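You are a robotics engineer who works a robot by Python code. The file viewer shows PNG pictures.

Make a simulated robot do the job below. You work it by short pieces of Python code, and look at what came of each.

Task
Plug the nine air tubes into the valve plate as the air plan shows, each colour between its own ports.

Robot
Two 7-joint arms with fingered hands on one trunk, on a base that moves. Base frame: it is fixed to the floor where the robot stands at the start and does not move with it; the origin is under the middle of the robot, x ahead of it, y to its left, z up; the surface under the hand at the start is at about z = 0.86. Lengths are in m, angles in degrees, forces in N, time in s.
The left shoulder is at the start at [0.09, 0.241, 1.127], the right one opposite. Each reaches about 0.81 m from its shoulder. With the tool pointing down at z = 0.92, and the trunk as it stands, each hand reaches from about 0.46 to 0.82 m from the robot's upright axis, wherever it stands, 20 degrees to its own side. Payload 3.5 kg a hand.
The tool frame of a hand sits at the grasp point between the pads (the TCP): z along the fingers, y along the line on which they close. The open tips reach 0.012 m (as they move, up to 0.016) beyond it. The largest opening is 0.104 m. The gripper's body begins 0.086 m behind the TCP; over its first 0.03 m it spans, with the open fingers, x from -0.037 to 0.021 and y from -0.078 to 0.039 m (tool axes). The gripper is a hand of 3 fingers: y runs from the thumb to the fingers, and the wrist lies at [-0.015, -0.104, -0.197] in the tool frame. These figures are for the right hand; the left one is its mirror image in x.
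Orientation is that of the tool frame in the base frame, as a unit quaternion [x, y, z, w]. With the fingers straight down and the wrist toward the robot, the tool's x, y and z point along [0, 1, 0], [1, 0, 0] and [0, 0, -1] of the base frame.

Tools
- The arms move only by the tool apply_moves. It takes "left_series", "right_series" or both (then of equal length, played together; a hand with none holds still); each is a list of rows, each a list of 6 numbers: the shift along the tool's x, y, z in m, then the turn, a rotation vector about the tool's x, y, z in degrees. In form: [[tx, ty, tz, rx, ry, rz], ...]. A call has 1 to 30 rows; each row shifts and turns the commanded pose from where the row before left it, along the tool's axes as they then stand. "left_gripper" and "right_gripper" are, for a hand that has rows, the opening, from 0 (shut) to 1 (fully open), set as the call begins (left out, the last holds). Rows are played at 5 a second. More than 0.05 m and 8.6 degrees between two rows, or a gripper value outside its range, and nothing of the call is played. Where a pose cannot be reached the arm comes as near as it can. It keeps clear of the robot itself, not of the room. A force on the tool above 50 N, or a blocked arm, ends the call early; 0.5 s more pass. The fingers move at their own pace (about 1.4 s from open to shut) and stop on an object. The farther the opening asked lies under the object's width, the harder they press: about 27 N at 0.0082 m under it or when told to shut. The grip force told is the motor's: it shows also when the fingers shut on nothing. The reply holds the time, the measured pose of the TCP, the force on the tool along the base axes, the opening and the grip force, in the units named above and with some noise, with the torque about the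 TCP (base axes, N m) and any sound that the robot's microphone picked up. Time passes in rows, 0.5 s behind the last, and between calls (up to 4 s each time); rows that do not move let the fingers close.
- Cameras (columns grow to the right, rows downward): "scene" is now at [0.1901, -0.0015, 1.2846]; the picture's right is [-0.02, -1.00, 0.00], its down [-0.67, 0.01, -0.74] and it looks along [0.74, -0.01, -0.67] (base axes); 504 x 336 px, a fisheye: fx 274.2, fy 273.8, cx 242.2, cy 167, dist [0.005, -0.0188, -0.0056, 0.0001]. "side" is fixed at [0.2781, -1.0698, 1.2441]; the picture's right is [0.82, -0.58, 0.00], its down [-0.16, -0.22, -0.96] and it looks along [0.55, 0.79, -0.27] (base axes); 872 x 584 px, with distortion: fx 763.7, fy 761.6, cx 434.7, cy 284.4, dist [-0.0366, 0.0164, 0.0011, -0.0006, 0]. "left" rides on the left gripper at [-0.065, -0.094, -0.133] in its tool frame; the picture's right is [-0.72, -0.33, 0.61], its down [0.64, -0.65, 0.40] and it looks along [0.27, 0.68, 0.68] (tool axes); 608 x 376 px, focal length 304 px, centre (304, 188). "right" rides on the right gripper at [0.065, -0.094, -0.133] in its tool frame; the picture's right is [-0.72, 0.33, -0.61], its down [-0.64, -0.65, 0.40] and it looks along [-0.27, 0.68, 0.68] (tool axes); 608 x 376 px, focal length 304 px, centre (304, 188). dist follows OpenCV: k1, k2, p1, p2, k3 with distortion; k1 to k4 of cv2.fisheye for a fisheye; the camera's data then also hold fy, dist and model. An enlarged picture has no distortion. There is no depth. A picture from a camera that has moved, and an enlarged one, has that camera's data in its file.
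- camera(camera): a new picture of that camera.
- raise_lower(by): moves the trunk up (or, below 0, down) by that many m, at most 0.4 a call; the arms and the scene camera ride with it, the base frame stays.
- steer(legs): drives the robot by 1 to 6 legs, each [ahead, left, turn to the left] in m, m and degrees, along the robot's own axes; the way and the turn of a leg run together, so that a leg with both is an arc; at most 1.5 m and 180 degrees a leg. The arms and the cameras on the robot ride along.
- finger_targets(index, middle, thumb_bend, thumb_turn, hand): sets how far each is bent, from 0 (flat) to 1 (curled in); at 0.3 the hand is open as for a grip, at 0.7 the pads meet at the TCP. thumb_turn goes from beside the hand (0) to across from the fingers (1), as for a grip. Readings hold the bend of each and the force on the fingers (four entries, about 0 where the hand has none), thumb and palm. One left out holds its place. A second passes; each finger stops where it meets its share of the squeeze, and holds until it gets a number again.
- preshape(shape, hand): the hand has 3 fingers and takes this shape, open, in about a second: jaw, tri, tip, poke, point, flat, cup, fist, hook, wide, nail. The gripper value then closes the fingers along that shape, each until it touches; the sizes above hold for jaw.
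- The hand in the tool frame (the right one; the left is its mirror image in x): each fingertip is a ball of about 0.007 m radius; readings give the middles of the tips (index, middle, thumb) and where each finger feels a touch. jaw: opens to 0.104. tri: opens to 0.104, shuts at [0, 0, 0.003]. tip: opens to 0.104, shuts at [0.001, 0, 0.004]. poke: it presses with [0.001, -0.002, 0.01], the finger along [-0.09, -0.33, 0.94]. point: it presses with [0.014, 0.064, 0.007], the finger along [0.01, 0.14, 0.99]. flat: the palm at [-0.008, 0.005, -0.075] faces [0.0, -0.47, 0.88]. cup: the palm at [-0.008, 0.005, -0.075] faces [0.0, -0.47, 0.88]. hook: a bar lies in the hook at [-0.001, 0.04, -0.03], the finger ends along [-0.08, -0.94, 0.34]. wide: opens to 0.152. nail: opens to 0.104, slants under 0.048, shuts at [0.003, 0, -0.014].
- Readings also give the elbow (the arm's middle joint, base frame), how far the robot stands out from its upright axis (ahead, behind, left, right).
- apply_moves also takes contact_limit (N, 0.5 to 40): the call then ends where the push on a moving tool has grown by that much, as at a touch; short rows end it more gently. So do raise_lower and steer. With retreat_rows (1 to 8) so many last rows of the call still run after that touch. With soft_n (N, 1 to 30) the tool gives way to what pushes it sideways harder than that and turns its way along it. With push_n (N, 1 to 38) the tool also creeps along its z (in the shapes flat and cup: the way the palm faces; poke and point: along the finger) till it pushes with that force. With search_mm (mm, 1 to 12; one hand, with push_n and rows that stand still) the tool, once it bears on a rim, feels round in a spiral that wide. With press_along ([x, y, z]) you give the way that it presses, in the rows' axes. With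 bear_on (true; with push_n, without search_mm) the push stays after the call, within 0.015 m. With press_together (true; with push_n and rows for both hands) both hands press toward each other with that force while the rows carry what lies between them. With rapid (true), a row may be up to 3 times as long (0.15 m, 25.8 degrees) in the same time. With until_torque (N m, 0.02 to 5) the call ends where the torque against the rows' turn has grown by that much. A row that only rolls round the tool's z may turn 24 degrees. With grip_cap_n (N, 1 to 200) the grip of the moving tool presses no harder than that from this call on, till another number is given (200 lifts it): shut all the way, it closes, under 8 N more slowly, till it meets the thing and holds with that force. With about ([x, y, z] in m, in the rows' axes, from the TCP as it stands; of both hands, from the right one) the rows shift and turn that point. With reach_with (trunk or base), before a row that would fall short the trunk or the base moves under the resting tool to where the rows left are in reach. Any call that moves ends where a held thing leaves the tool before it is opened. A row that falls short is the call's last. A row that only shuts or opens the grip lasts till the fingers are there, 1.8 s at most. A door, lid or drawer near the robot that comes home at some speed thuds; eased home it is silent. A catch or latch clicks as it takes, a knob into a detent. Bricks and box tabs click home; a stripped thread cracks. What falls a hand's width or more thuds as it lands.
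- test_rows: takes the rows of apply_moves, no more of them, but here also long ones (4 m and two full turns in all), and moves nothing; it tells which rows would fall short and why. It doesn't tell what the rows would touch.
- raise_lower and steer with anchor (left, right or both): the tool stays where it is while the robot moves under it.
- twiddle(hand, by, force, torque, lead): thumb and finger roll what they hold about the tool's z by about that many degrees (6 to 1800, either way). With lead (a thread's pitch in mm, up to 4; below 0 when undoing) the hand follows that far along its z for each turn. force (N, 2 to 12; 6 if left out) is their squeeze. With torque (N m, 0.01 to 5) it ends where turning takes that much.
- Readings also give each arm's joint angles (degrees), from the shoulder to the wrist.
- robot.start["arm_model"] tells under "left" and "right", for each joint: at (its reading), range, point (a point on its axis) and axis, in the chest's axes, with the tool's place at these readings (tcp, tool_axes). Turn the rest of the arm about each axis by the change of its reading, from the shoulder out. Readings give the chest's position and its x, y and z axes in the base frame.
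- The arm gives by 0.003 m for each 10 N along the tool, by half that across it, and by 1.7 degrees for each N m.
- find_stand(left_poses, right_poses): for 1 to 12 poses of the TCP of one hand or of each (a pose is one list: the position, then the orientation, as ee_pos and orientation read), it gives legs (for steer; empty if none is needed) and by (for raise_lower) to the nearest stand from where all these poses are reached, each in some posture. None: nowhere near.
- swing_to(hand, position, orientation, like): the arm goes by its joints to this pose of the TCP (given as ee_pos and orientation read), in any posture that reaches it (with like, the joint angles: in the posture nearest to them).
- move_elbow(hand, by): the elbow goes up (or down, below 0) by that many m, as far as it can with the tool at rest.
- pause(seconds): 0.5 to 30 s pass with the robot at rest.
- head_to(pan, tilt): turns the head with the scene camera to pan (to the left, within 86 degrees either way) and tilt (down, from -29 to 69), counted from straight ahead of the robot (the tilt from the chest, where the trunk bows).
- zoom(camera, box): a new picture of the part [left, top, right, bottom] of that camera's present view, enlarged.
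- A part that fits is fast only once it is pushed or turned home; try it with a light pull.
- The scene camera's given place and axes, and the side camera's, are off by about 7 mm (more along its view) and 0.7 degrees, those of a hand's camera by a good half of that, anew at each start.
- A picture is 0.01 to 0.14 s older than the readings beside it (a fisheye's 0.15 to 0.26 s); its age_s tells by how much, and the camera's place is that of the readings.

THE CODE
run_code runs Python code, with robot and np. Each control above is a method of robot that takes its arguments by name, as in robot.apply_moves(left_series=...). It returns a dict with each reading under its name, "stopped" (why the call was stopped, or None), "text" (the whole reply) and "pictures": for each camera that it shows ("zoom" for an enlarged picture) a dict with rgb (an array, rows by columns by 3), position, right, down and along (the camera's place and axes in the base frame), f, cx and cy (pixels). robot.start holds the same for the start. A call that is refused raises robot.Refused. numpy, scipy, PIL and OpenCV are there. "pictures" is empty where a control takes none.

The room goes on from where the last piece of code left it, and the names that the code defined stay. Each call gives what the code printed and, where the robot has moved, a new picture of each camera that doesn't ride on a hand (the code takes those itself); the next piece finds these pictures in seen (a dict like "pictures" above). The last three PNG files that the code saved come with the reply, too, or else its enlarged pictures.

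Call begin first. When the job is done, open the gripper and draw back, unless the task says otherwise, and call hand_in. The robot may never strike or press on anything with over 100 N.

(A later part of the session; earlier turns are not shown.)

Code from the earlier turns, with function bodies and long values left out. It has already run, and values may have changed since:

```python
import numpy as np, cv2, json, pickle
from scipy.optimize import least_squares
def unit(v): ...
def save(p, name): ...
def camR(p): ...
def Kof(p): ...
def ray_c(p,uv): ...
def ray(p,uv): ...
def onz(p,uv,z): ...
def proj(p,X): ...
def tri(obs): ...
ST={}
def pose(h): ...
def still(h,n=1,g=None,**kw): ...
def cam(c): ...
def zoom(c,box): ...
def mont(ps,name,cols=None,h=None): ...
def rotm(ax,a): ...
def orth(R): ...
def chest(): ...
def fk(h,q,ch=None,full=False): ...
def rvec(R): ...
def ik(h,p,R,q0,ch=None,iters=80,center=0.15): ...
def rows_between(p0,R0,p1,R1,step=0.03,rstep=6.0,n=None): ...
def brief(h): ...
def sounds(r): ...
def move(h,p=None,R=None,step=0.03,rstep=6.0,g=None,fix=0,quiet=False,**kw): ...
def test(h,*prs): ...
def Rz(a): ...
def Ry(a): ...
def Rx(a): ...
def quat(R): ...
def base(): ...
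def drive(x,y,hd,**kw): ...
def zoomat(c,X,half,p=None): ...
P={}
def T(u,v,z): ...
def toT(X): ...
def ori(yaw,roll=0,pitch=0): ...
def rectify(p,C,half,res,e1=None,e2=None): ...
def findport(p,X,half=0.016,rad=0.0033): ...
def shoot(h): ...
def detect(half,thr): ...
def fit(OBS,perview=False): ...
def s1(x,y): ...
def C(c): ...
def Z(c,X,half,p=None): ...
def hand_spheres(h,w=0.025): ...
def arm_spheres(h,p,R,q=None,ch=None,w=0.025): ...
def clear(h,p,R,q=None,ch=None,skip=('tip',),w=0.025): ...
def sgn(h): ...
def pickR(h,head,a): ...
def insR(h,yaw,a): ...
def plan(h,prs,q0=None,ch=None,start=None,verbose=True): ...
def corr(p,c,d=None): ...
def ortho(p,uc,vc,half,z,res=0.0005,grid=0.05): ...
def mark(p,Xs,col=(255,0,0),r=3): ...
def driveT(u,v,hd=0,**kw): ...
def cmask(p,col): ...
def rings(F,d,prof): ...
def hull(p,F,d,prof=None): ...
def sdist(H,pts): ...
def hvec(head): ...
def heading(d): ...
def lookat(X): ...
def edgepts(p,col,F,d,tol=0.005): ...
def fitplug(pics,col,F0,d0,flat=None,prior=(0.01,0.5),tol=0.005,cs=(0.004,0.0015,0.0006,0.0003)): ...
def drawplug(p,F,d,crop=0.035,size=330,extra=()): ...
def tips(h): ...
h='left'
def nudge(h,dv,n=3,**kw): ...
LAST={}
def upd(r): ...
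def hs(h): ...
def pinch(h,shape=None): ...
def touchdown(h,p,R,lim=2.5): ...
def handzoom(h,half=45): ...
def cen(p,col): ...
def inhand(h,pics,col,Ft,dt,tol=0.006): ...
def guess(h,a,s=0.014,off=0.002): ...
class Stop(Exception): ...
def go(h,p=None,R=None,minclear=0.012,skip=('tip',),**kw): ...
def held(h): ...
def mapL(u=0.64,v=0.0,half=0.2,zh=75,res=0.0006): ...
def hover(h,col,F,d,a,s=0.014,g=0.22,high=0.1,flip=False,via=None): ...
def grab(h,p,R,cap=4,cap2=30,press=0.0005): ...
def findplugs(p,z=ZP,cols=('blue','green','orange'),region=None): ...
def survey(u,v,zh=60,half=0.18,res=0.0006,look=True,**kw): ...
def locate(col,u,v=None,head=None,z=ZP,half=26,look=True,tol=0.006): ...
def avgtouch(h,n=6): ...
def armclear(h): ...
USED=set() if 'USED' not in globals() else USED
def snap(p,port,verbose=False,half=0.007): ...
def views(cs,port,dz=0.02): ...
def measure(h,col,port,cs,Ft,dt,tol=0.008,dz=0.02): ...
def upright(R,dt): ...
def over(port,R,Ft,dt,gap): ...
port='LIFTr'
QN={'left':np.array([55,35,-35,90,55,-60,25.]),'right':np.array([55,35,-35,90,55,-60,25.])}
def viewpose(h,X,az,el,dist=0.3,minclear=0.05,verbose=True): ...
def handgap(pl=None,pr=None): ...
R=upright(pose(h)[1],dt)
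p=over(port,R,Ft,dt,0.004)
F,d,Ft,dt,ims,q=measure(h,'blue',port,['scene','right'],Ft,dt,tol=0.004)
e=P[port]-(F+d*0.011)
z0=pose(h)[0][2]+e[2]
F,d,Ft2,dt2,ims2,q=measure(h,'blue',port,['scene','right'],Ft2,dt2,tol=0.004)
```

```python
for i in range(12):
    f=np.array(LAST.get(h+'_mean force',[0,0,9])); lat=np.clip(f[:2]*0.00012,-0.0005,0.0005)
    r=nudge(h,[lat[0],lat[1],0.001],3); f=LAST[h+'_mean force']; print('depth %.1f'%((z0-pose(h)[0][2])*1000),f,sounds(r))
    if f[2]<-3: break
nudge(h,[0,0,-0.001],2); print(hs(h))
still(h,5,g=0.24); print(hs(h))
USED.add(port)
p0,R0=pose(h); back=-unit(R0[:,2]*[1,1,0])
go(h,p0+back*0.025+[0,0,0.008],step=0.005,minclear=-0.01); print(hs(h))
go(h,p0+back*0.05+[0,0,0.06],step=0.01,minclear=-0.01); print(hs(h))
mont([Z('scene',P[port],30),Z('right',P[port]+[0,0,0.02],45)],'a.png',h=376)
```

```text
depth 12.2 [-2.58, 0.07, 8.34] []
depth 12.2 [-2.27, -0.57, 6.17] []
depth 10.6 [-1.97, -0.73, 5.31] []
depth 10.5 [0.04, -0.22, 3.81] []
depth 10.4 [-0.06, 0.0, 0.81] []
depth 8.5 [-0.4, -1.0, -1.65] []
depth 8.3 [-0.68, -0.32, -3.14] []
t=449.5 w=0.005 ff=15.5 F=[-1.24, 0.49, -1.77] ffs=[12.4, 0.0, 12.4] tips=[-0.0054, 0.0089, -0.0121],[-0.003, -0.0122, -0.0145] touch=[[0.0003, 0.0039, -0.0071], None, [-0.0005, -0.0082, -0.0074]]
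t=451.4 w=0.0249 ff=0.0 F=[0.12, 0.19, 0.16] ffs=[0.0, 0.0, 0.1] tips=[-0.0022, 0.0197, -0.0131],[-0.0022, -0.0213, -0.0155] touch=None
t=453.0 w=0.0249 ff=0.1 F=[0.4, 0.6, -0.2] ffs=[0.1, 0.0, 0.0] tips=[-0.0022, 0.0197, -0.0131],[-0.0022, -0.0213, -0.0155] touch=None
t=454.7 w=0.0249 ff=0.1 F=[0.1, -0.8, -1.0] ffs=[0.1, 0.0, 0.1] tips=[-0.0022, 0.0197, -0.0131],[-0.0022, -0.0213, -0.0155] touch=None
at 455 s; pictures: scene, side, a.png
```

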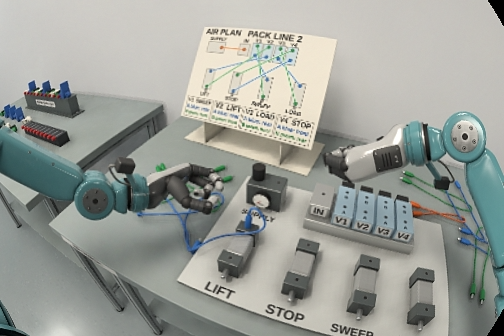

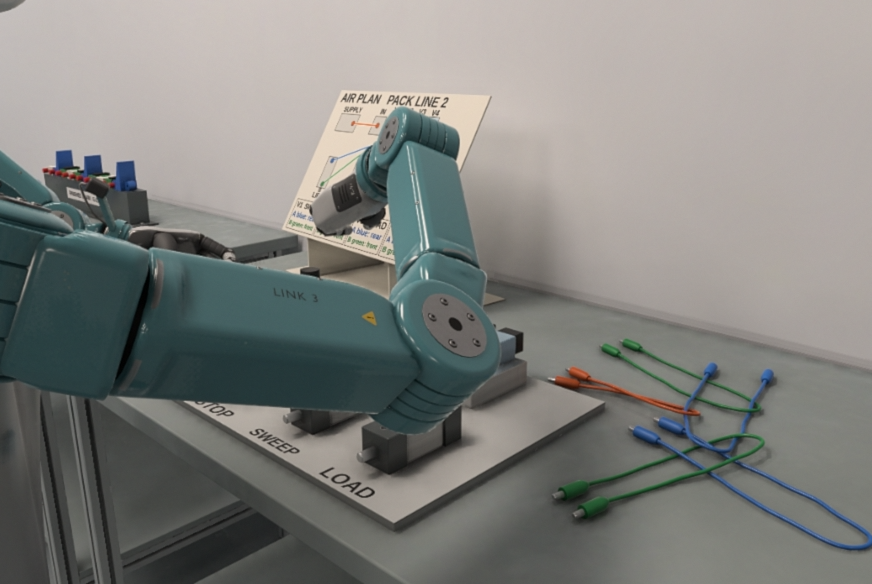

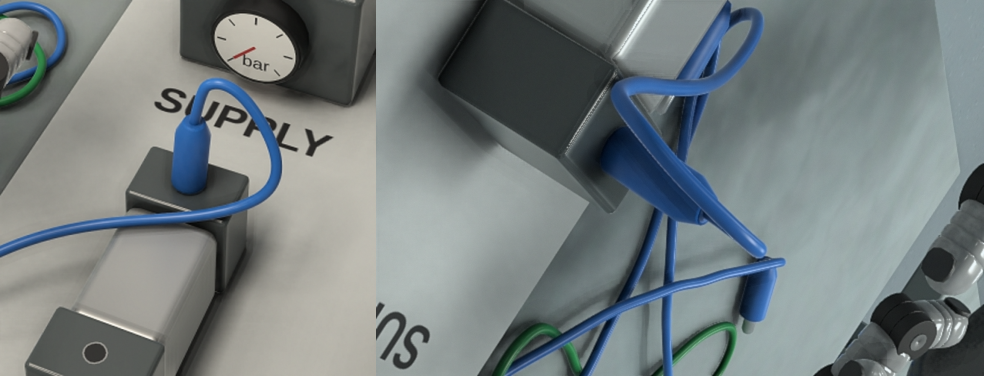

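```python
go('right',T(0.62,-0.55,1.14),minclear=0.03)
go('right',T(0.60,-0.66,1.18),ori(20,10,0),minclear=0.03); print(brief('right'))
go(h,pose(h)[0]+[0,0,0.12],minclear=0.02)
r=upd(robot.raise_lower(by=0.07)); print(ST['chest position'])
driveT(0.0,-0.38)
print(brief(h),armclear(h))
X=T(0.48,-0.10,1.2); R=ori(-15,-25,-10); q,e,m=ik(h,X,R,QN[h]); print(q,e,m)
# my own view of the joint path
q0=np.array(ST['left_joint angles']); print([ (toT(fk(h,q0+(q-q0)*t)[0]).round(2).tolist(),clear(h,*fk(h,q0+(q-q0)*t),q0+(q-q0)*t)[0]) for t in np.linspace(0,1,8)])
```

```text
right p=[ 0.7115 -0.5345  1.1786] z=[-0.09  0.15 -0.99] y=[ 0.86  0.51 -0.  ] F=[-0.7, -0.1, -0.3] w=0.0127 ff=0.1 q=[103.4, 51.0, -42.7, 97.6, 88.7, -101.6, 29.1]
[0.2109, -0.37, 1.2024]
base [ 0.0049 -0.3817] -0.0
left p=[ 0.5311 -0.0675  1.1566] z=[ 0.37 -0.86 -0.34] y=[ 0.9   0.42 -0.1 ] F=[0.5, -0.5, -0.3] w=0.0249 ff=0.1 q=[-10.7, 116.6, 8.1, 124.2, 93.1, 4.2, 94.5] (0.3118, 'wrist', 'table')
[ 76.2661  71.5978 -32.7237 112.3531  95.6733 -74.923   35.6562] 3.9878839319525044e-16 31.646932310111197
[([0.51, -0.17, 1.16], 0.2562), ([0.52, -0.12, 1.17], 0.2847), ([0.52, -0.08, 1.18], 0.3033), ([0.51, -0.06, 1.18], 0.2974), ([0.51, -0.06, 1.18], 0.2695), ([0.5, -0.07, 1.18], 0.247), ([0.49, -0.08, 1.19], 0.2359), ([0.48, -0.1, 1.2], 0.2412)]
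at 466 s; pictures: scene, side
```

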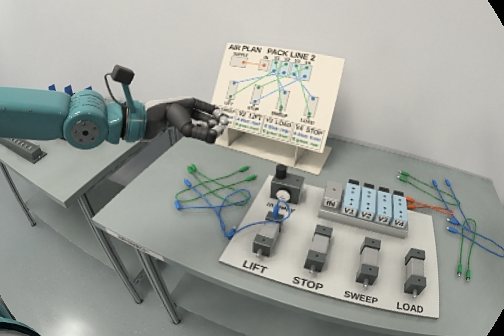

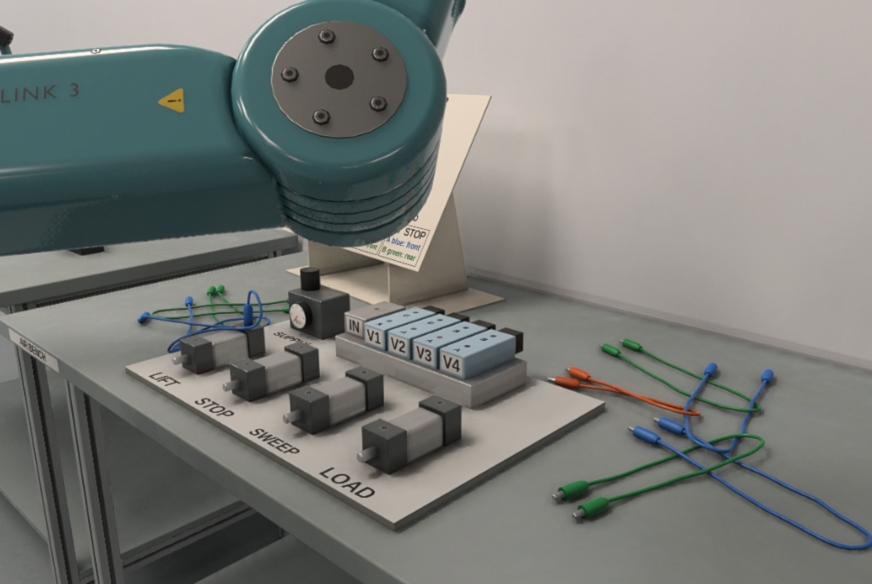

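```python
def swing(h,X,R,q0=None,minclear=0.05):
    q,e,m=ik(h,X,R,QN[h] if q0 is None else q0)
    if e>0.003: raise Stop('swing: no ik')
    qa=np.array(ST[h+'_joint angles'])
    c=min(clear(h,*fk(h,qa+(q-qa)*t),qa+(q-qa)*t,skip=()) for t in np.linspace(0,1,15))
    if c[0]<minclear: raise Stop('swing clearance %s'%(c,))
    r=upd(robot.swing_to(hand=h,position=[float(x) for x in X],orientation=quat(R),like=[float(x) for x in q]))
    if r['stopped']: raise Stop(r['stopped'])
    print('swung',h,ST[h+'_joint angles']); return r
swing(h,T(0.56,-0.14,1.2),ori(-15,-25,-10))
L,im=survey(0.63,-0.04,zh=70,half=0.21); save(im,'a.png')
```

```text
swung left [92.6, 58.0, -52.1, 97.4, 89.6, -71.8, 34.9]
0 blue [0.577 0.031] 47 0.66
at 471 s; pictures: scene, side, a.png
```

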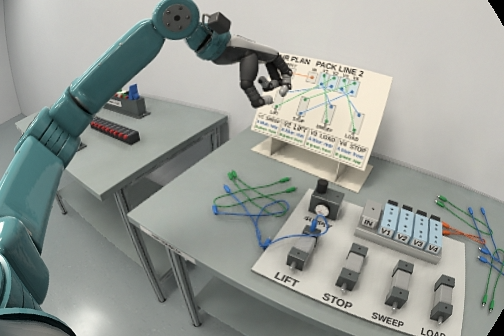

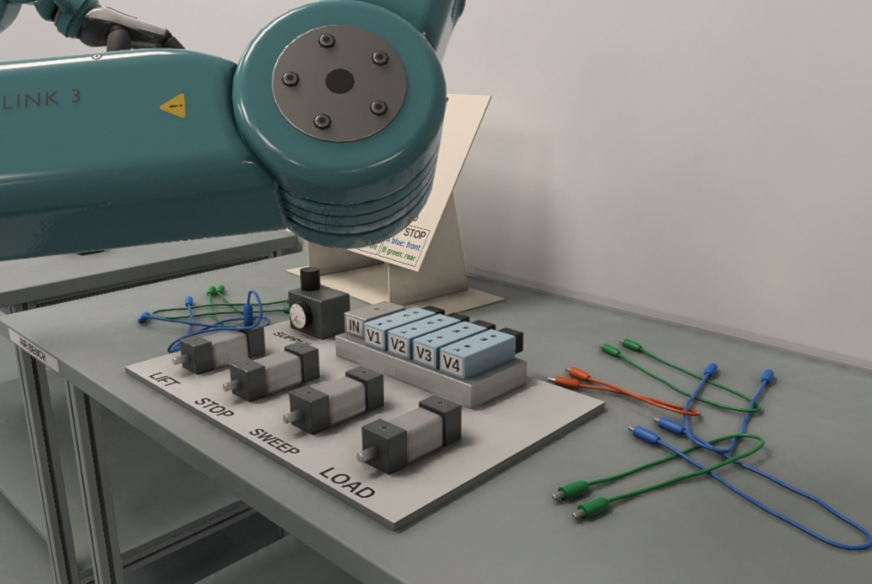

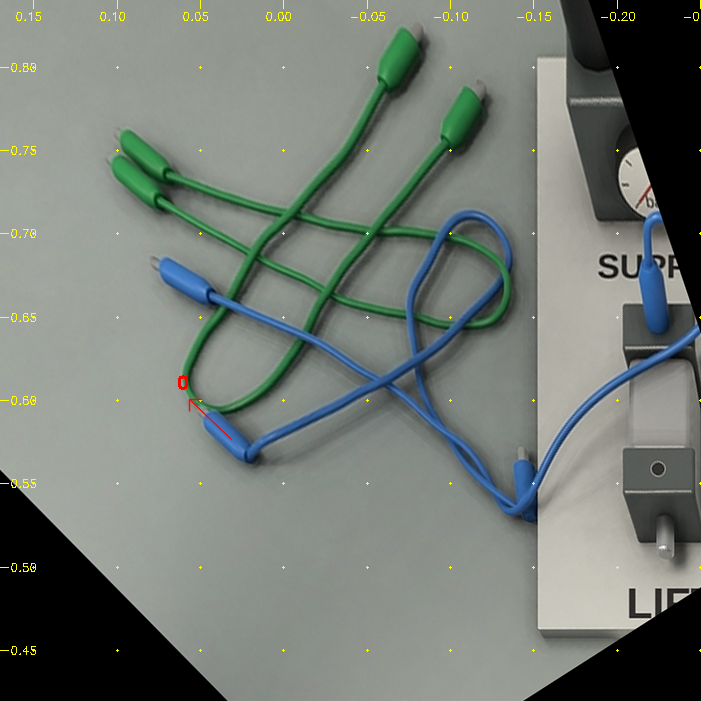

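```python
lib15 = r'''
def swing(h,X,R,q0=None,minclear=0.05):
    q,e,m=ik(h,X,R,QN[h] if q0 is None else q0)
    if e>0.003: raise Stop('swing: no ik')
    qa=np.array(ST[h+'_joint angles'])
    c=min(clear(h,*fk(h,qa+(q-qa)*t),qa+(q-qa)*t,skip=()) for t in np.linspace(0,1,15))
    if c[0]<minclear: raise Stop('swing clearance %s'%(c,))
    r=upd(robot.swing_to(hand=h,position=[float(x) for x in X],orientation=quat(R),like=[float(x) for x in q]))
    if r['stopped']: raise Stop(r['stopped'])
    print('swung',h,ST[h+'_joint angles']); return r
def armclear(h):
    p,R=pose(h); return clear(h,p,R,np.array(ST[h+'_joint angles']),skip=('tip','fing','thumb','mid','palm'))
def guess(h,a,s=0.014,off=0.002):
    a=np.radians(a); dt=np.array([-sgn(h)*np.cos(a),0,np.sin(a)]); n=np.array([sgn(h)*np.sin(a),0,np.cos(a)])
    return pinch(h)+dt*s+n*off,dt
def grab(h,p,R,cap=5,cap2=12,press=0.0007):
    touchdown(h,p,R)
    if tips(h)[[0,2],2].mean()>p[2]+(R@pinch(h))[2]+0.0055: raise Stop('stopped high')
    nudge(h,[0,0,-press],2)
    still(h,10,g=0.0,grip_cap_n=cap); print(hs(h))
    p0,R0=pose(h); move(h,p0+[0,0,0.012],R0,step=0.004,quiet=True)
    if not held(h): raise Stop('no hold')
    if cap2: still(h,6,g=0.0,grip_cap_n=cap2)
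    print(hs(h))
    if not held(h): raise Stop('lost hold')
    return [handzoom(h)]
def owncam(h,col,a,s,off=0.003,p=None):
    "pivot and offset of the held plug from the hand's own camera"
    p=p or handzoom(h); P0,R=pose(h); Ft,dt=guess(h,a,s,off)
    pts,sc=edgepts(p,col,P0+R@Ft,R@dt,0.007)
    if len(pts)<20: return a,s,off,p['rgb'],0
    def res(x,c):
        Ft,dt=guess(h,x[0]*3,x[1]*0.001,x[2]*0.001); Ft=Ft+[0,x[3]*0.001,0]; e=(sdist(hull(p,P0+R@Ft,R@dt),pts)+0.5)/sc; cc=np.where(e>0,2*c,c)
        return np.r_[e/np.sqrt(1+(e/cc)**2)/0.0003/np.sqrt(len(pts))*8,(x[0]*3-a)/15,(x[1]-s*1000)/2,(x[2]-off*1000)/2,(x[3]+1)/0.7]
    x=np.array([a/3,s*1000,off*1000,-1.])
    for c in(0.003,0.001,0.0004):
        x=least_squares(res,x,jac=lambda x,c:np.array([(res(x+e,c)-res(x-e,c))/0.1 for e in 0.05*np.eye(4)]).T,args=(c,),max_nfev=20).x
    Ft,dt=guess(h,x[0]*3,x[1]*0.001,x[2]*0.001); Ft=Ft+[0,x[3]*0.001,0]
    q=float(np.mean(np.abs(sdist(hull(p,P0+R@Ft,R@dt),pts)+0.5)/sc<0.0005))
    print('own cam: a=%.0f s=%.1f off=%.1f y=%.1f q=%.2f'%(x[0]*3,x[1],x[2],x[3],q))
    return x[0]*3,x[1]*0.001,x[2]*0.001,drawplug(p,P0+R@Ft,R@dt,0.024,280),q
'''
open('lib15.py','w').write(lib15); exec(lib15)
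driveT(0.04,-0.38)
F,d,im1=locate('blue',0.672,0.058,57)
p,R,im2=hover(h,'blue',F,d,45,s=0.019)
im=grab(h,p,R)
a_,s_,o_,im3,q=owncam(h,'blue',45,0.019,p=im[0])
mont([im1,im2,im[0],im3],'a.png',h=280)
```

```text
base [ 0.0398 -0.3788] -0.2
plug [0.6699 0.0562 0.856 ] 59.7 [(151, 0.93)]
clear at pick (0.0193, 'mid', 'table')
hand cam diff [-0.0007 -0.0003  0.    ] 0.2 [(260, 0.95)]
down True [0.8572 0.8581]
t=485.2 w=0.0086 ff=4.7 F=[0.6, 0.02, 3.21] ffs=[5.5, 0.1, 5.5] tips=[-0.0037, 0.0094, -0.0148],[-0.0027, -0.0133, -0.0145] touch=[[-0.0028, 0.0048, -0.0108], None, [-0.0029, -0.0087, -0.0121]]
t=487.6 w=0.007 ff=5.8 F=[-0.04, 0.07, -0.27] ffs=[5.4, 0.1, 5.5] tips=[-0.0035, 0.01, -0.0131],[-0.0027, -0.0133, -0.0145] touch=[[-0.0017, 0.0047, -0.0117], None, [-0.0025, -0.0075, -0.0119]]
own cam: a=45 s=14.7 off=3.4 y=0.2 q=0.59
at 488 s; pictures: scene, side, a.png
```

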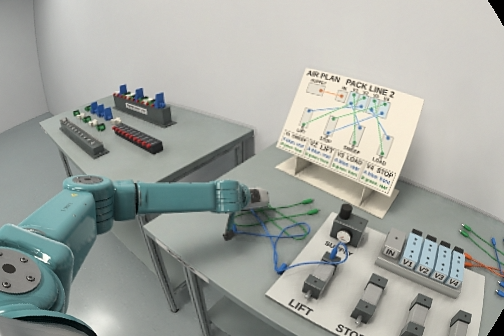

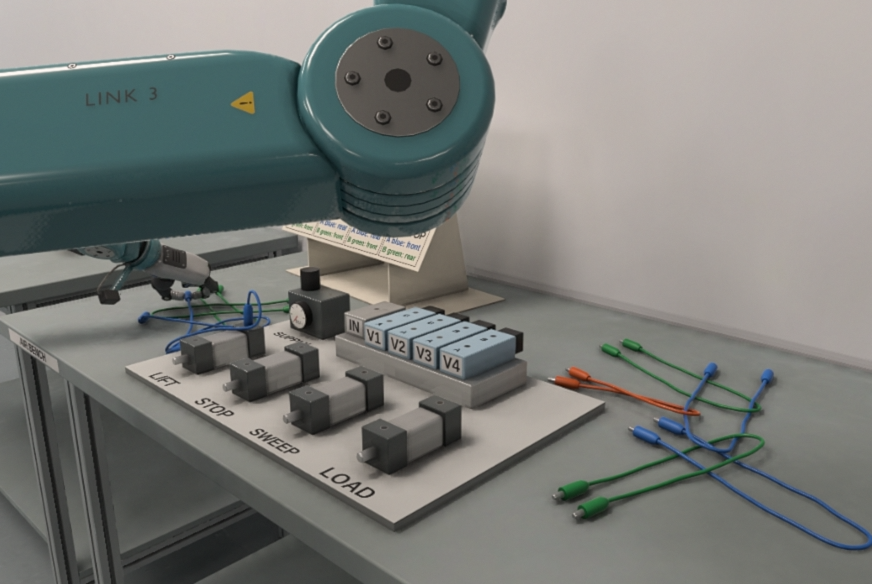

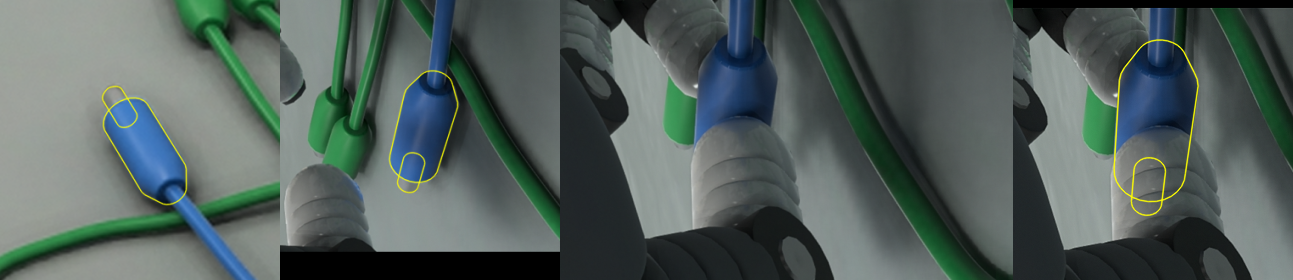

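```python
R0=pose(h)[1]
go(h,pose(h)[0]+[0,0,0.05],step=0.015,quiet=True)
go(h,T(0.64,-0.05,1.08),pickR(h,70,30),step=0.02,quiet=True); print(hs(h))
go(h,T(0.62,-0.20,1.22),ori(-10,0,-15),step=0.02,quiet=True); print(hs(h),brief(h))
a_,s_,o_,im3,q=owncam(h,'blue',a_,0.017)
lookat(T(0.62,-0.15,1.0))
mont([Z('scene',T(0.62,-0.15,1.0),100),im3],'a.png',h=450)
```

```text
t=491.5 w=0.0067 ff=5.2 F=[0.2, 0.2, -1.4] ffs=[5.0, 0.0, 4.9] tips=[-0.0035, 0.01, -0.0131],[-0.0027, -0.0133, -0.0145] touch=[[0.0011, 0.0046, -0.0071], None, [0.0016, -0.0073, -0.0081]]
t=494.2 w=0.0064 ff=5.4 F=[0.3, -0.5, 0.1] ffs=[4.6, 0.0, 4.9] tips=[-0.0035, 0.01, -0.0131],[-0.0042, -0.0134, -0.015] touch=[[0.0007, 0.0049, -0.0074], None, [0.0003, -0.0084, -0.0084]] left p=[ 0.644  -0.0804  1.2197] z=[ 0.26  0.01 -0.97] y=[0.97 0.01 0.26] F=[0.3, -0.5, 0.1] w=0.0064 ff=5.4 q=[97.4, 38.4, -51.6, 102.2, 58.0, -91.5, 41.5]
at 496 s; pictures: scene, side, a.png
```

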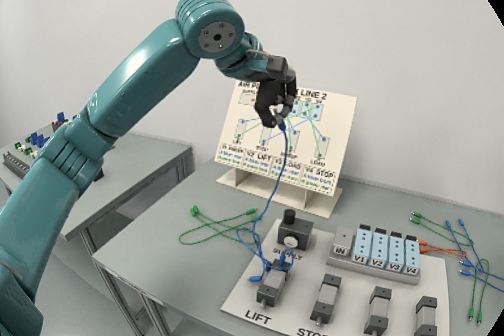

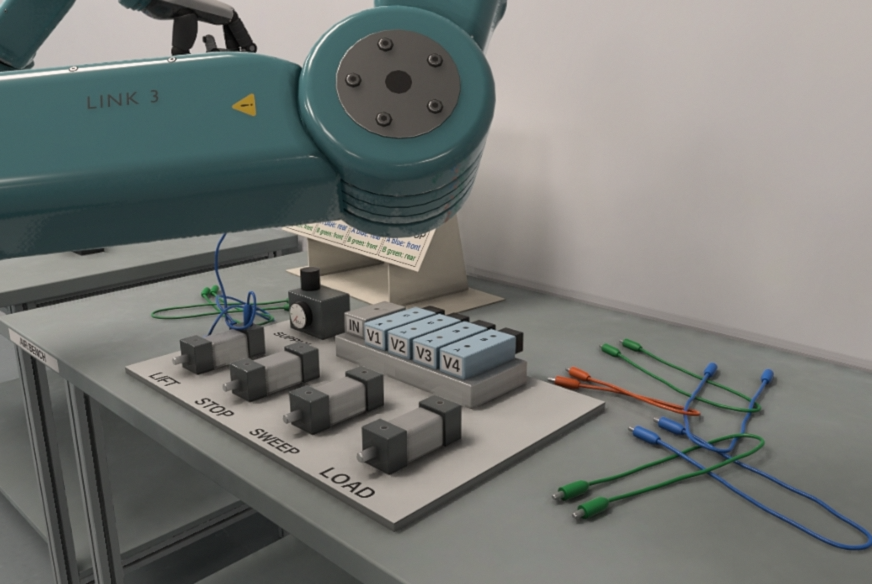

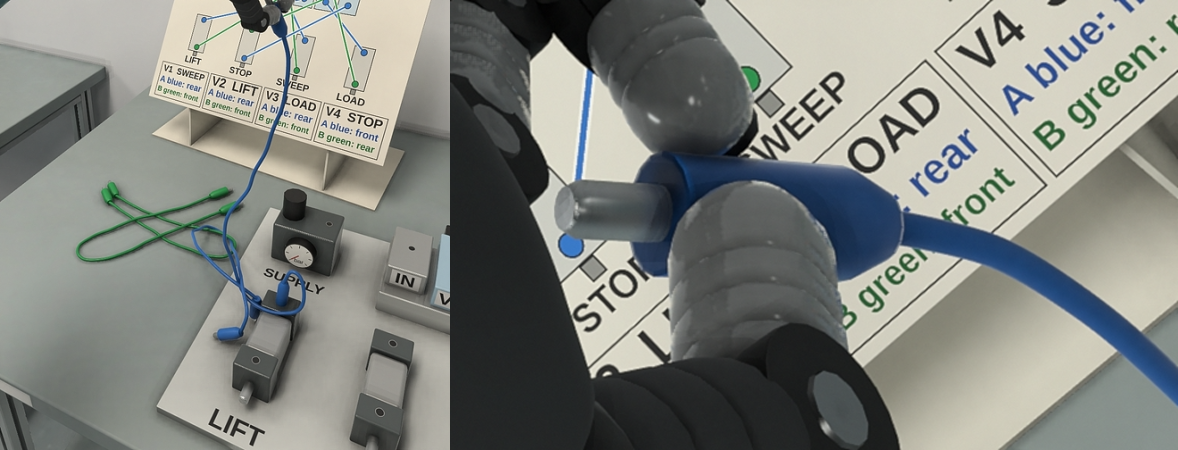

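```python
print(hs(h))
a=Z('scene',T(0.61,-0.17,0.9),36); b=Z('side',T(0.61,-0.17,0.9),55); c=Z('left',T(0.61,-0.17,0.88),70)
mont([a,b,c],'a.png',h=504)
```

```text
t=495.6 w=0.0064 ff=5.5 F=[0.7, 0.3, 0.1] ffs=[4.6, 0.1, 4.7] tips=[-0.0041, 0.0101, -0.0138],[-0.0042, -0.0134, -0.015] touch=[[0.0009, 0.0039, -0.0087], None, [0.0003, -0.0085, -0.0081]]
at 496 s; pictures: none, as the robot has not moved
```

View /workdir/runs/start0/a.png

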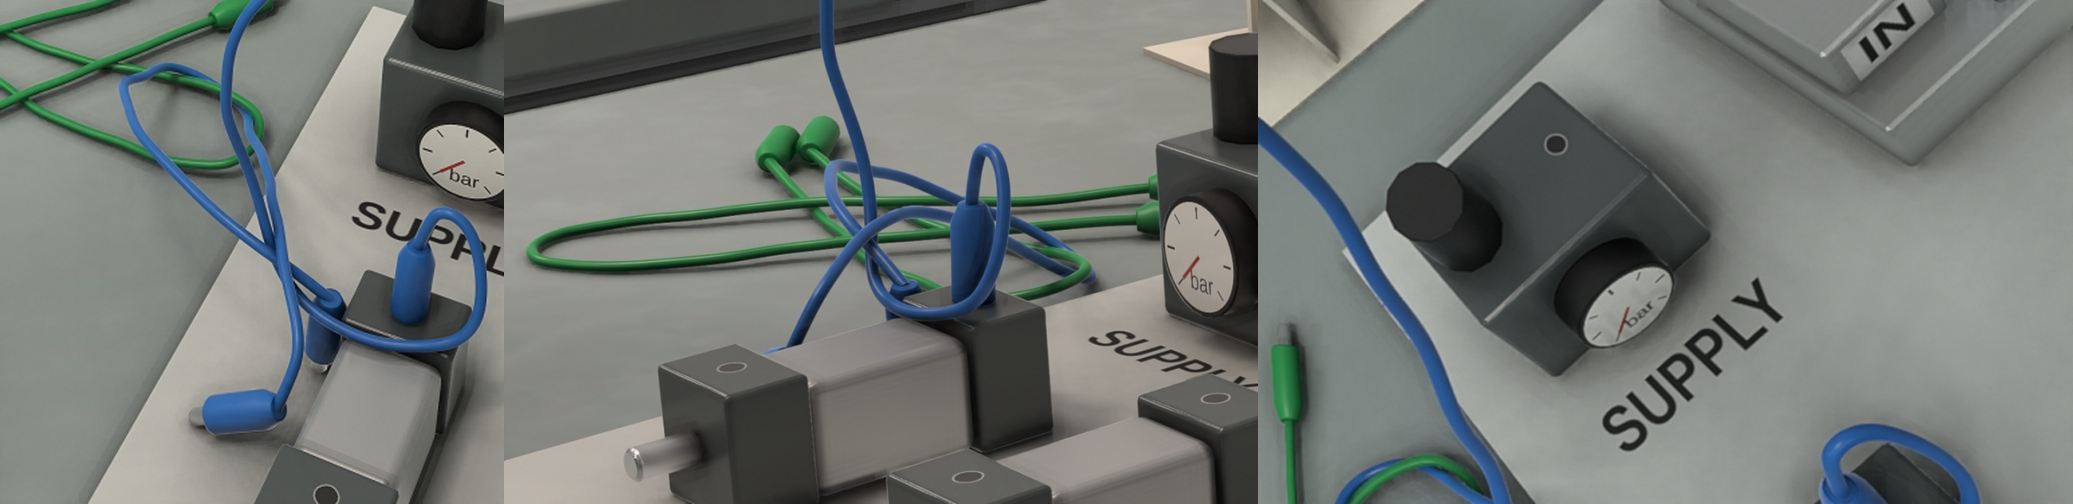

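```python
def laydown(h,X,R,g=0.22):
    p=np.array(X)-R@pinch(h)
    go(h,p+[0,0,0.02],R,step=0.015,quiet=True)
    r=move(h,p-[0,0,0.004],R,step=0.002,contact_limit=2.5,quiet=True); print('laid',bool(r['stopped']),tips(h)[[0,2],2],held(h))
    nudge(h,[0,0,0.001],1); still(h,5,g=g)
    go(h,pose(h)[0]+[0,0,0.07],step=0.015,minclear=0,quiet=True)
go(h,T(0.57,-0.05,1.10),ori(0,-20,0),step=0.02,quiet=True); print(hs(h))
laydown(h,T(0.53,0.07,0.858),insR(h,0,55))
PARKL=(T(0.56,-0.14,1.22),ori(-15,-25,-10))
go(h,*PARKL,quiet=True); print(brief(h))
L,im=survey(0.63,-0.06,zh=70,half=0.21); mont([im,Z('scene',T(0.6,-0.13,0.88),40)],'a.png',h=600)
```

```text
t=498.2 w=0.0064 ff=5.2 F=[-0.4, 0.1, -1.0] ffs=[4.5, 0.0, 4.4] tips=[-0.0041, 0.0101, -0.0138],[-0.0042, -0.0134, -0.015] touch=[[0.0006, 0.0053, -0.0076], None, [0.0004, -0.0078, -0.0088]]
laid True [0.8623 0.8638] True
left p=[ 0.577  -0.0312  1.2205] z=[ 0.14 -0.43 -0.89] y=[0.99 0.   0.16] F=[-0.5, -0.1, 0.5] w=0.0227 ff=0.0 q=[85.3, 56.5, -36.4, 103.4, 86.7, -82.0, 38.9]
0 blue [0.525 0.061] 98 0.92
1 blue [ 0.558 -0.189] 72 0.77
at 513 s; pictures: scene, side, a.png
```

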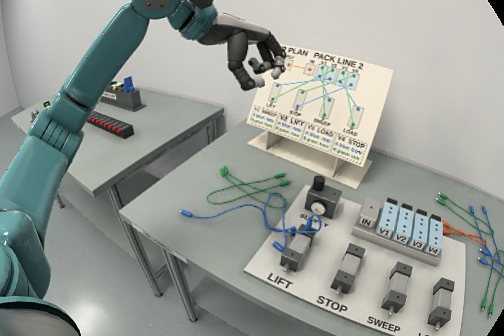

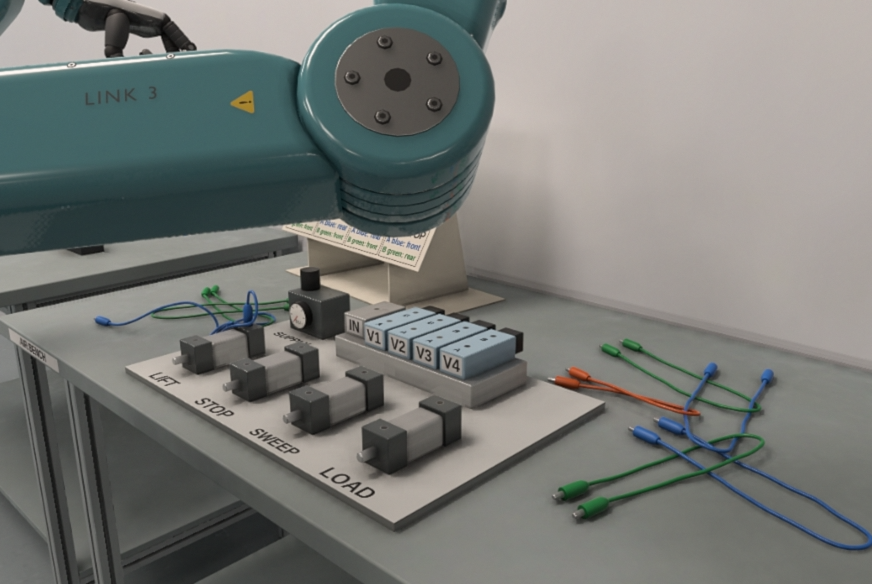

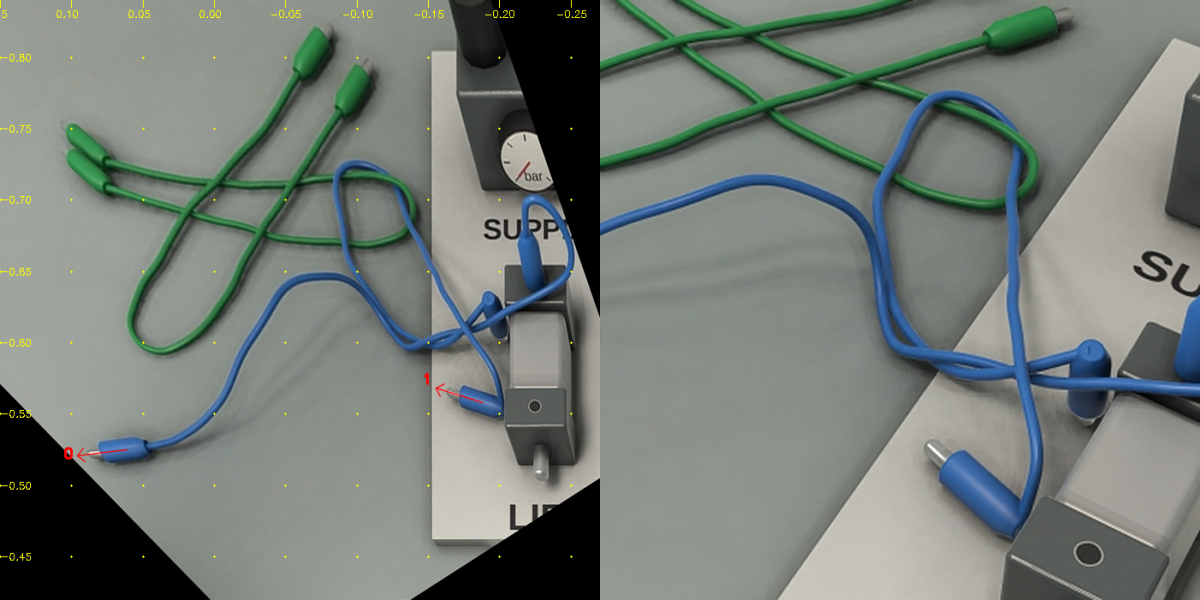

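```python
lib16 = r'''
def ridge(p,col):
    return cv2.GaussianBlur(cv2.distanceTransform(cmask(p,col).astype(np.uint8),cv2.DIST_L2,3),(0,0),0.8)
def tubept(pa,uv,others,col,zr=(0.848,0.99)):
    D=ridge(pa,col); x,y=int(uv[0]),int(uv[1]); w=8; yy,xx=np.mgrid[y-w:y+w+1,x-w:x+w+1]
    s=D[y-w:y+w+1,x-w:x+w+1]-0.03*np.hypot(xx-x,yy-y); i=s.argmax(); uv=(xx.flat[i]+0.5,yy.flat[i]+0.5)
    zs_=np.arange(zr[0],zr[1],0.0003); X=np.array([onz(pa,uv,z) for z in zs_]); S=np.ones(len(X))
    for p in others:
        D=ridge(p,col); u=(proj(p,X)-0.5).astype(np.float32); sc=p['f']/((X[0]-p['position'])@p['along'])
        S*=np.minimum(cv2.remap(D,u[None,:,0],u[None,:,1],cv2.INTER_LINEAR)[0]/(0.0017*sc),1.5)+0.02
    pk=[i for i in range(1,len(S)-1) if S[i]>=S[i-1] and S[i]>S[i+1] and S[i]>0.25*S.max()]
    return [(X[i],round(float(S[i]),2)) for i in sorted(pk,key=lambda i:-S[i])[:3]]
'''
open('lib16.py','w').write(lib16); exec(lib16)
X=T(0.69,-0.11,0.87)
pa=Z('scene',X,30); pb=Z('side',X,50); pc=Z('left',X,50)
mont([pa,pb,pc],'a.png',h=504)
```

```text
at 513 s; pictures: none, as the robot has not moved
```

View /workdir/runs/start0/a.png

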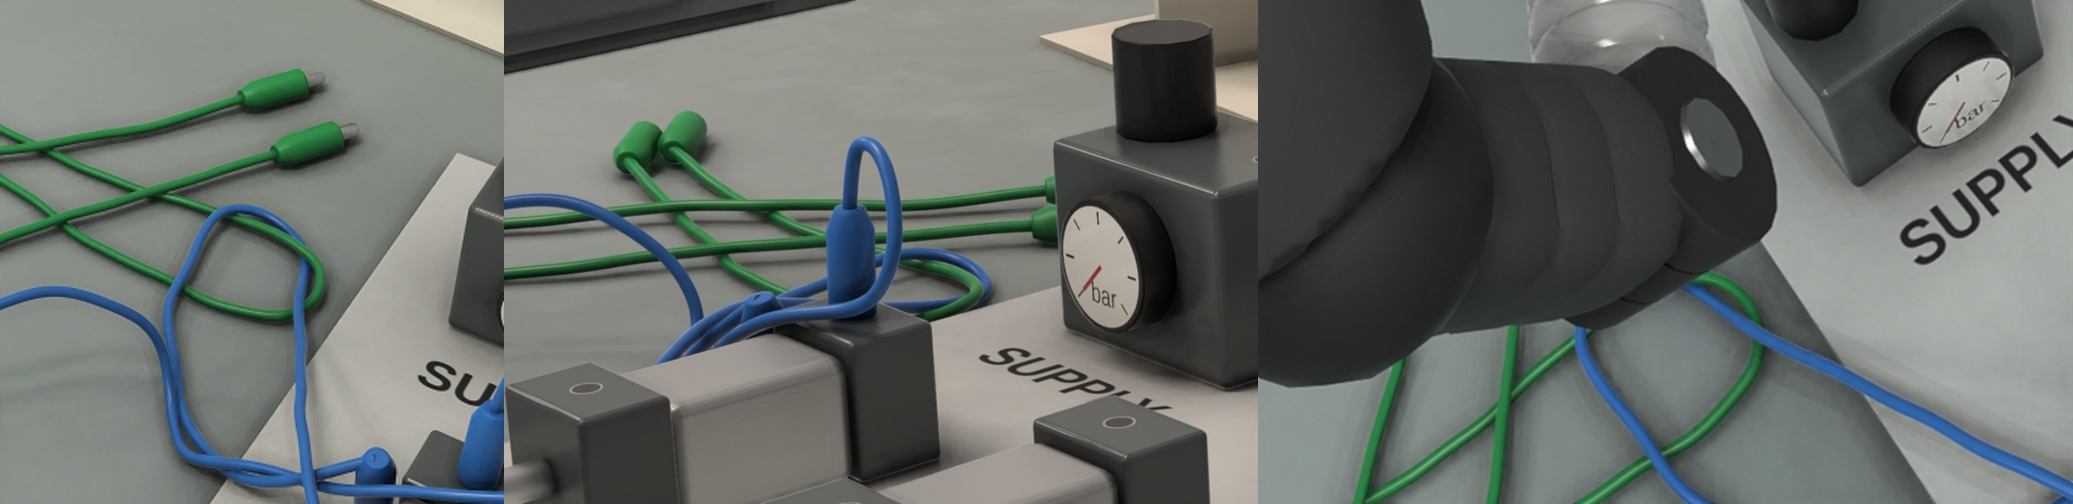

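```python
for uv in [(297,300),(300,340),(300,380),(300,420),(304,455),(309,495),(170,300),(60,291),(130,312),(240,207)]:
    print(uv,[(toT(X).round(4).tolist(),s) for X,s in tubept(pa,(uv[0],min(uv[1],494)),[pc],'blue')])
pd=Z('scene',T(0.57,-0.19,0.87),22)
F,d,q=fitplug([pd],'blue',T(0.555,-0.172,0.8645),hvec(72),flat=0.8645); print(toT(F),heading(d),q)
mont([drawplug(pd,F,d,0.05,500),C('left')],'a.png',h=450)
```

```text
(297, 300) [([0.676, -0.1396, 0.8639], 1.29), ([0.6739, -0.1404, 0.866], 1.27), ([0.6722, -0.1411, 0.8678], 1.23)]
(300, 340) [([0.6528, -0.1506, 0.8747], 1.31), ([0.6511, -0.1512, 0.8765], 1.27), ([0.6628, -0.1468, 0.8642], 0.75)]
(300, 380) [([0.6206, -0.1647, 0.8885], 1.2), ([0.6223, -0.1641, 0.8867], 1.18), ([0.6217, -0.1643, 0.8873], 1.18)]
(300, 420) [([0.5954, -0.1759, 0.8984], 1.28), ([0.5965, -0.1755, 0.8972], 1.25), ([0.5981, -0.1749, 0.8954], 1.25)]
(304, 455) [([0.5851, -0.1829, 0.8957], 1.52)]
(309, 495) [([0.5898, -0.1846, 0.8771], 1.52)]
(170, 300) [([0.6596, -0.0941, 0.8582], 1.23)]
(60, 291) []
(130, 312) []
(240, 207) [([0.5833, -0.1531, 0.9887], 0.04), ([0.5868, -0.1516, 0.9854], 0.02), ([0.5877, -0.1512, 0.9845], 0.02)]
[ 0.5558 -0.1769  0.8645] 73.46839056157232 [(206, 0.8)]
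at 513 s; pictures: a.png
```

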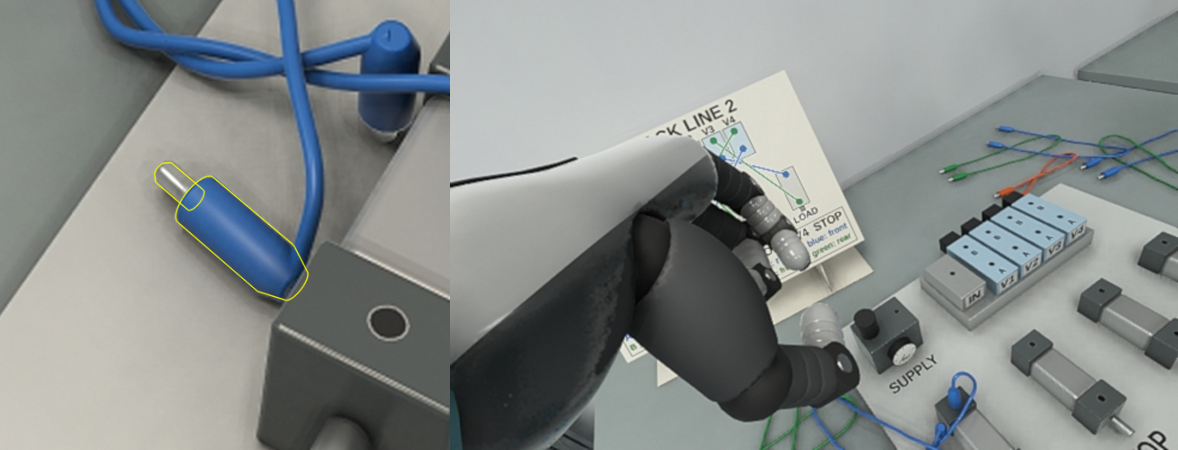

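```python
R=ori(-68,0,0); X=T(0.637,-0.157,0.8695); p=X-R@pinch(h)
print(clear(h,p,R,skip=('tip',)),clear(h,p,R,skip=('tip','fing','thumb')))
go(h,p+[0,0,0.12],R,g=0.24,quiet=True); go(h,p+[0,0,0.04],R,fix=1,quiet=True); print(brief(h))
i1=C('left')
r=move(h,p,R,step=0.004,contact_limit=2.5); print(hs(h),tips(h)[:,2])
i2=handzoom(h,70); i3=Z('scene',X,30)
mont([i1,i2,i3],'a.png',h=376)
```

```text
(0.003, 'fing', 'plate') (0.0144, 'mid', 'reg')
left p=[ 0.6561 -0.0333  0.8924] z=[ 0. -0. -1.] y=[ 0.54 -0.84  0.  ] F=[-0.8, -0.4, -0.2] w=0.0242 ff=0.0 q=[66.9, 34.0, -49.8, 63.2, 86.8, -72.4, -52.9]
off left 0.0033 0.1 []
t=519.7 w=0.0242 ff=0.0 F=[-0.3, 0.2, -0.3] ffs=[0.0, 0.1, 0.1] tips=[-0.0017, 0.0205, -0.0135],[-0.0018, -0.0202, -0.0152] touch=None [0.871  0.9043 0.8727]
at 520 s; pictures: scene, side, a.png
```

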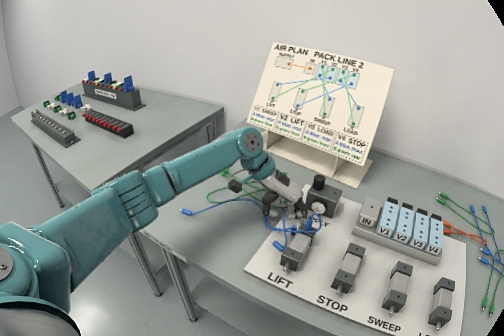

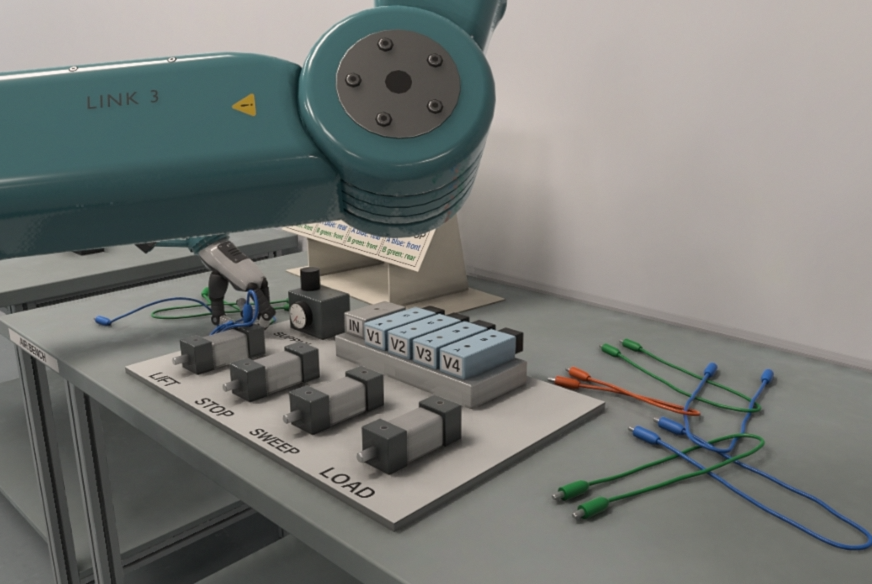

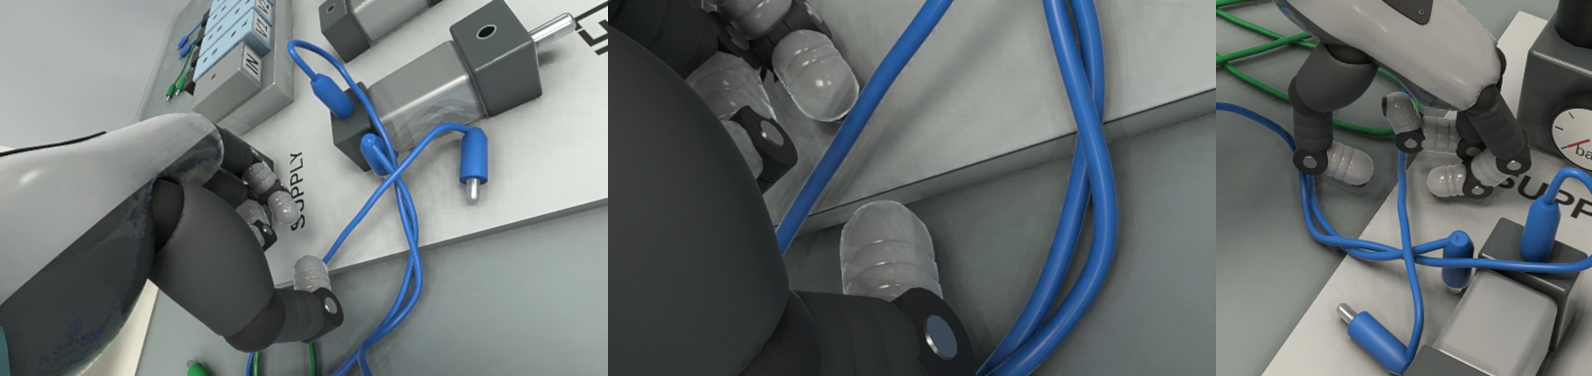

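```python
nudge(h,[0,0,-0.0025],2); print(hs(h),tips(h)[:,2])
still(h,9,g=0.0,grip_cap_n=12); print(hs(h)); i1=handzoom(h,70)
go(h,pose(h)[0]+[0,0,0.04],step=0.01,minclear=0,quiet=True); i2=handzoom(h,70)
go(h,T(0.635,-0.12,1.0),step=0.01,minclear=0,quiet=True); still(h,3); print(hs(h))
i3=Z('scene',T(0.62,-0.13,0.92),60)
mont([i1,i2,i3],'a.png',h=376)
```

```text
t=522.0 w=0.0242 ff=0.0 F=[0.23, -0.47, -0.15] ffs=[0.0, 0.1, 0.0] tips=[-0.0017, 0.0205, -0.0135],[-0.0018, -0.0202, -0.0152] touch=None [0.8692 0.9025 0.8709]
t=525.2 w=0.0002 ff=11.9 F=[-0.06, -0.01, -0.08] ffs=[0.1, 0.0, 0.1] tips=[-0.0034, 0.0009, -0.0142],[-0.0029, -0.0073, -0.0149] touch=None
t=530.3 w=0.0002 ff=12.0 F=[-0.04, 0.4, -0.03] ffs=[0.0, 0.0, 0.1] tips=[-0.0034, 0.0009, -0.0142],[-0.0029, -0.0073, -0.0149] touch=None
at 531 s; pictures: scene, side, a.png
```

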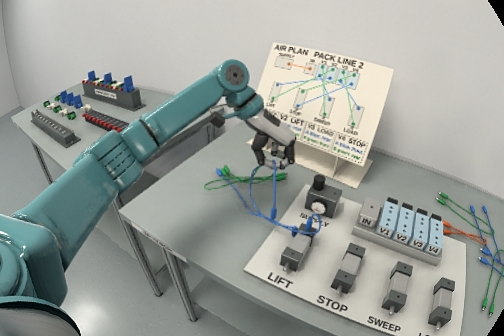

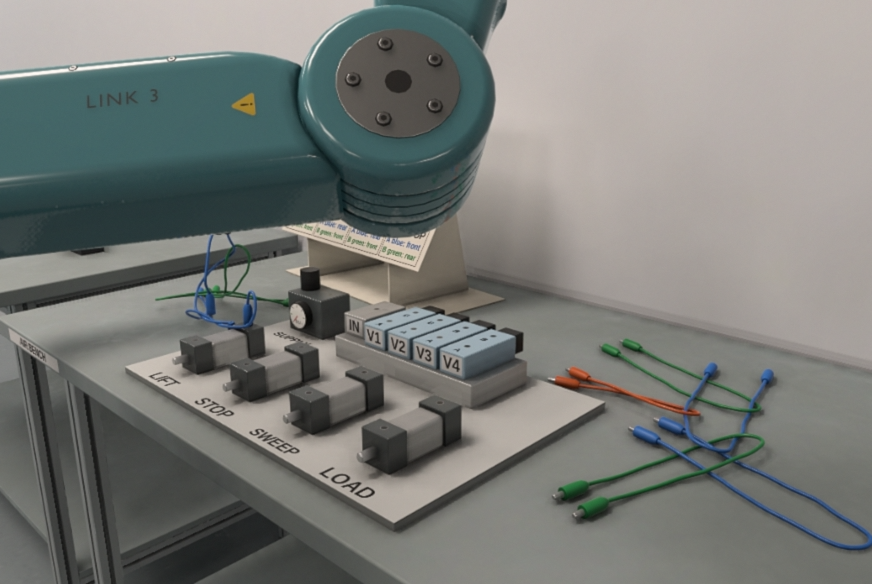

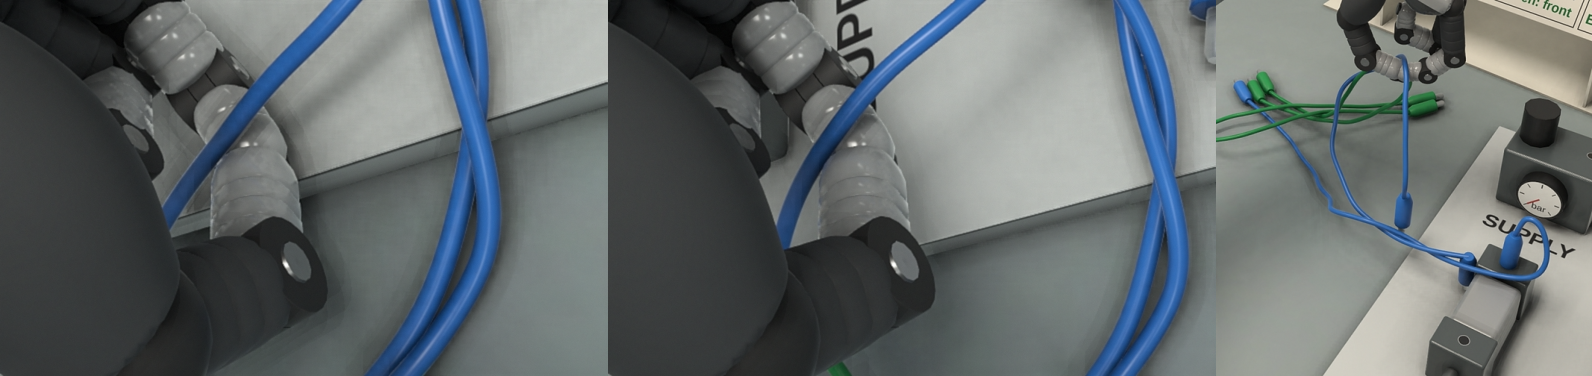

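```python
go(h,T(0.635,-0.10,1.12),ori(-45,0,0),step=0.012,rstep=3,quiet=True); still(h,3); print(hs(h))
i1=Z('scene',T(0.65,-0.08,0.97),75); i2=Z('side',T(0.65,-0.08,0.93),80)
mont([i1,i2],'a.png',h=600)
```

```text
t=535.2 w=0.0002 ff=12.5 F=[-0.01, 0.1, -0.18] ffs=[0.0, 0.0, 0.0] tips=[-0.0034, 0.0009, -0.0142],[-0.0029, -0.0073, -0.0149] touch=None
at 536 s; pictures: scene, side, a.png
```

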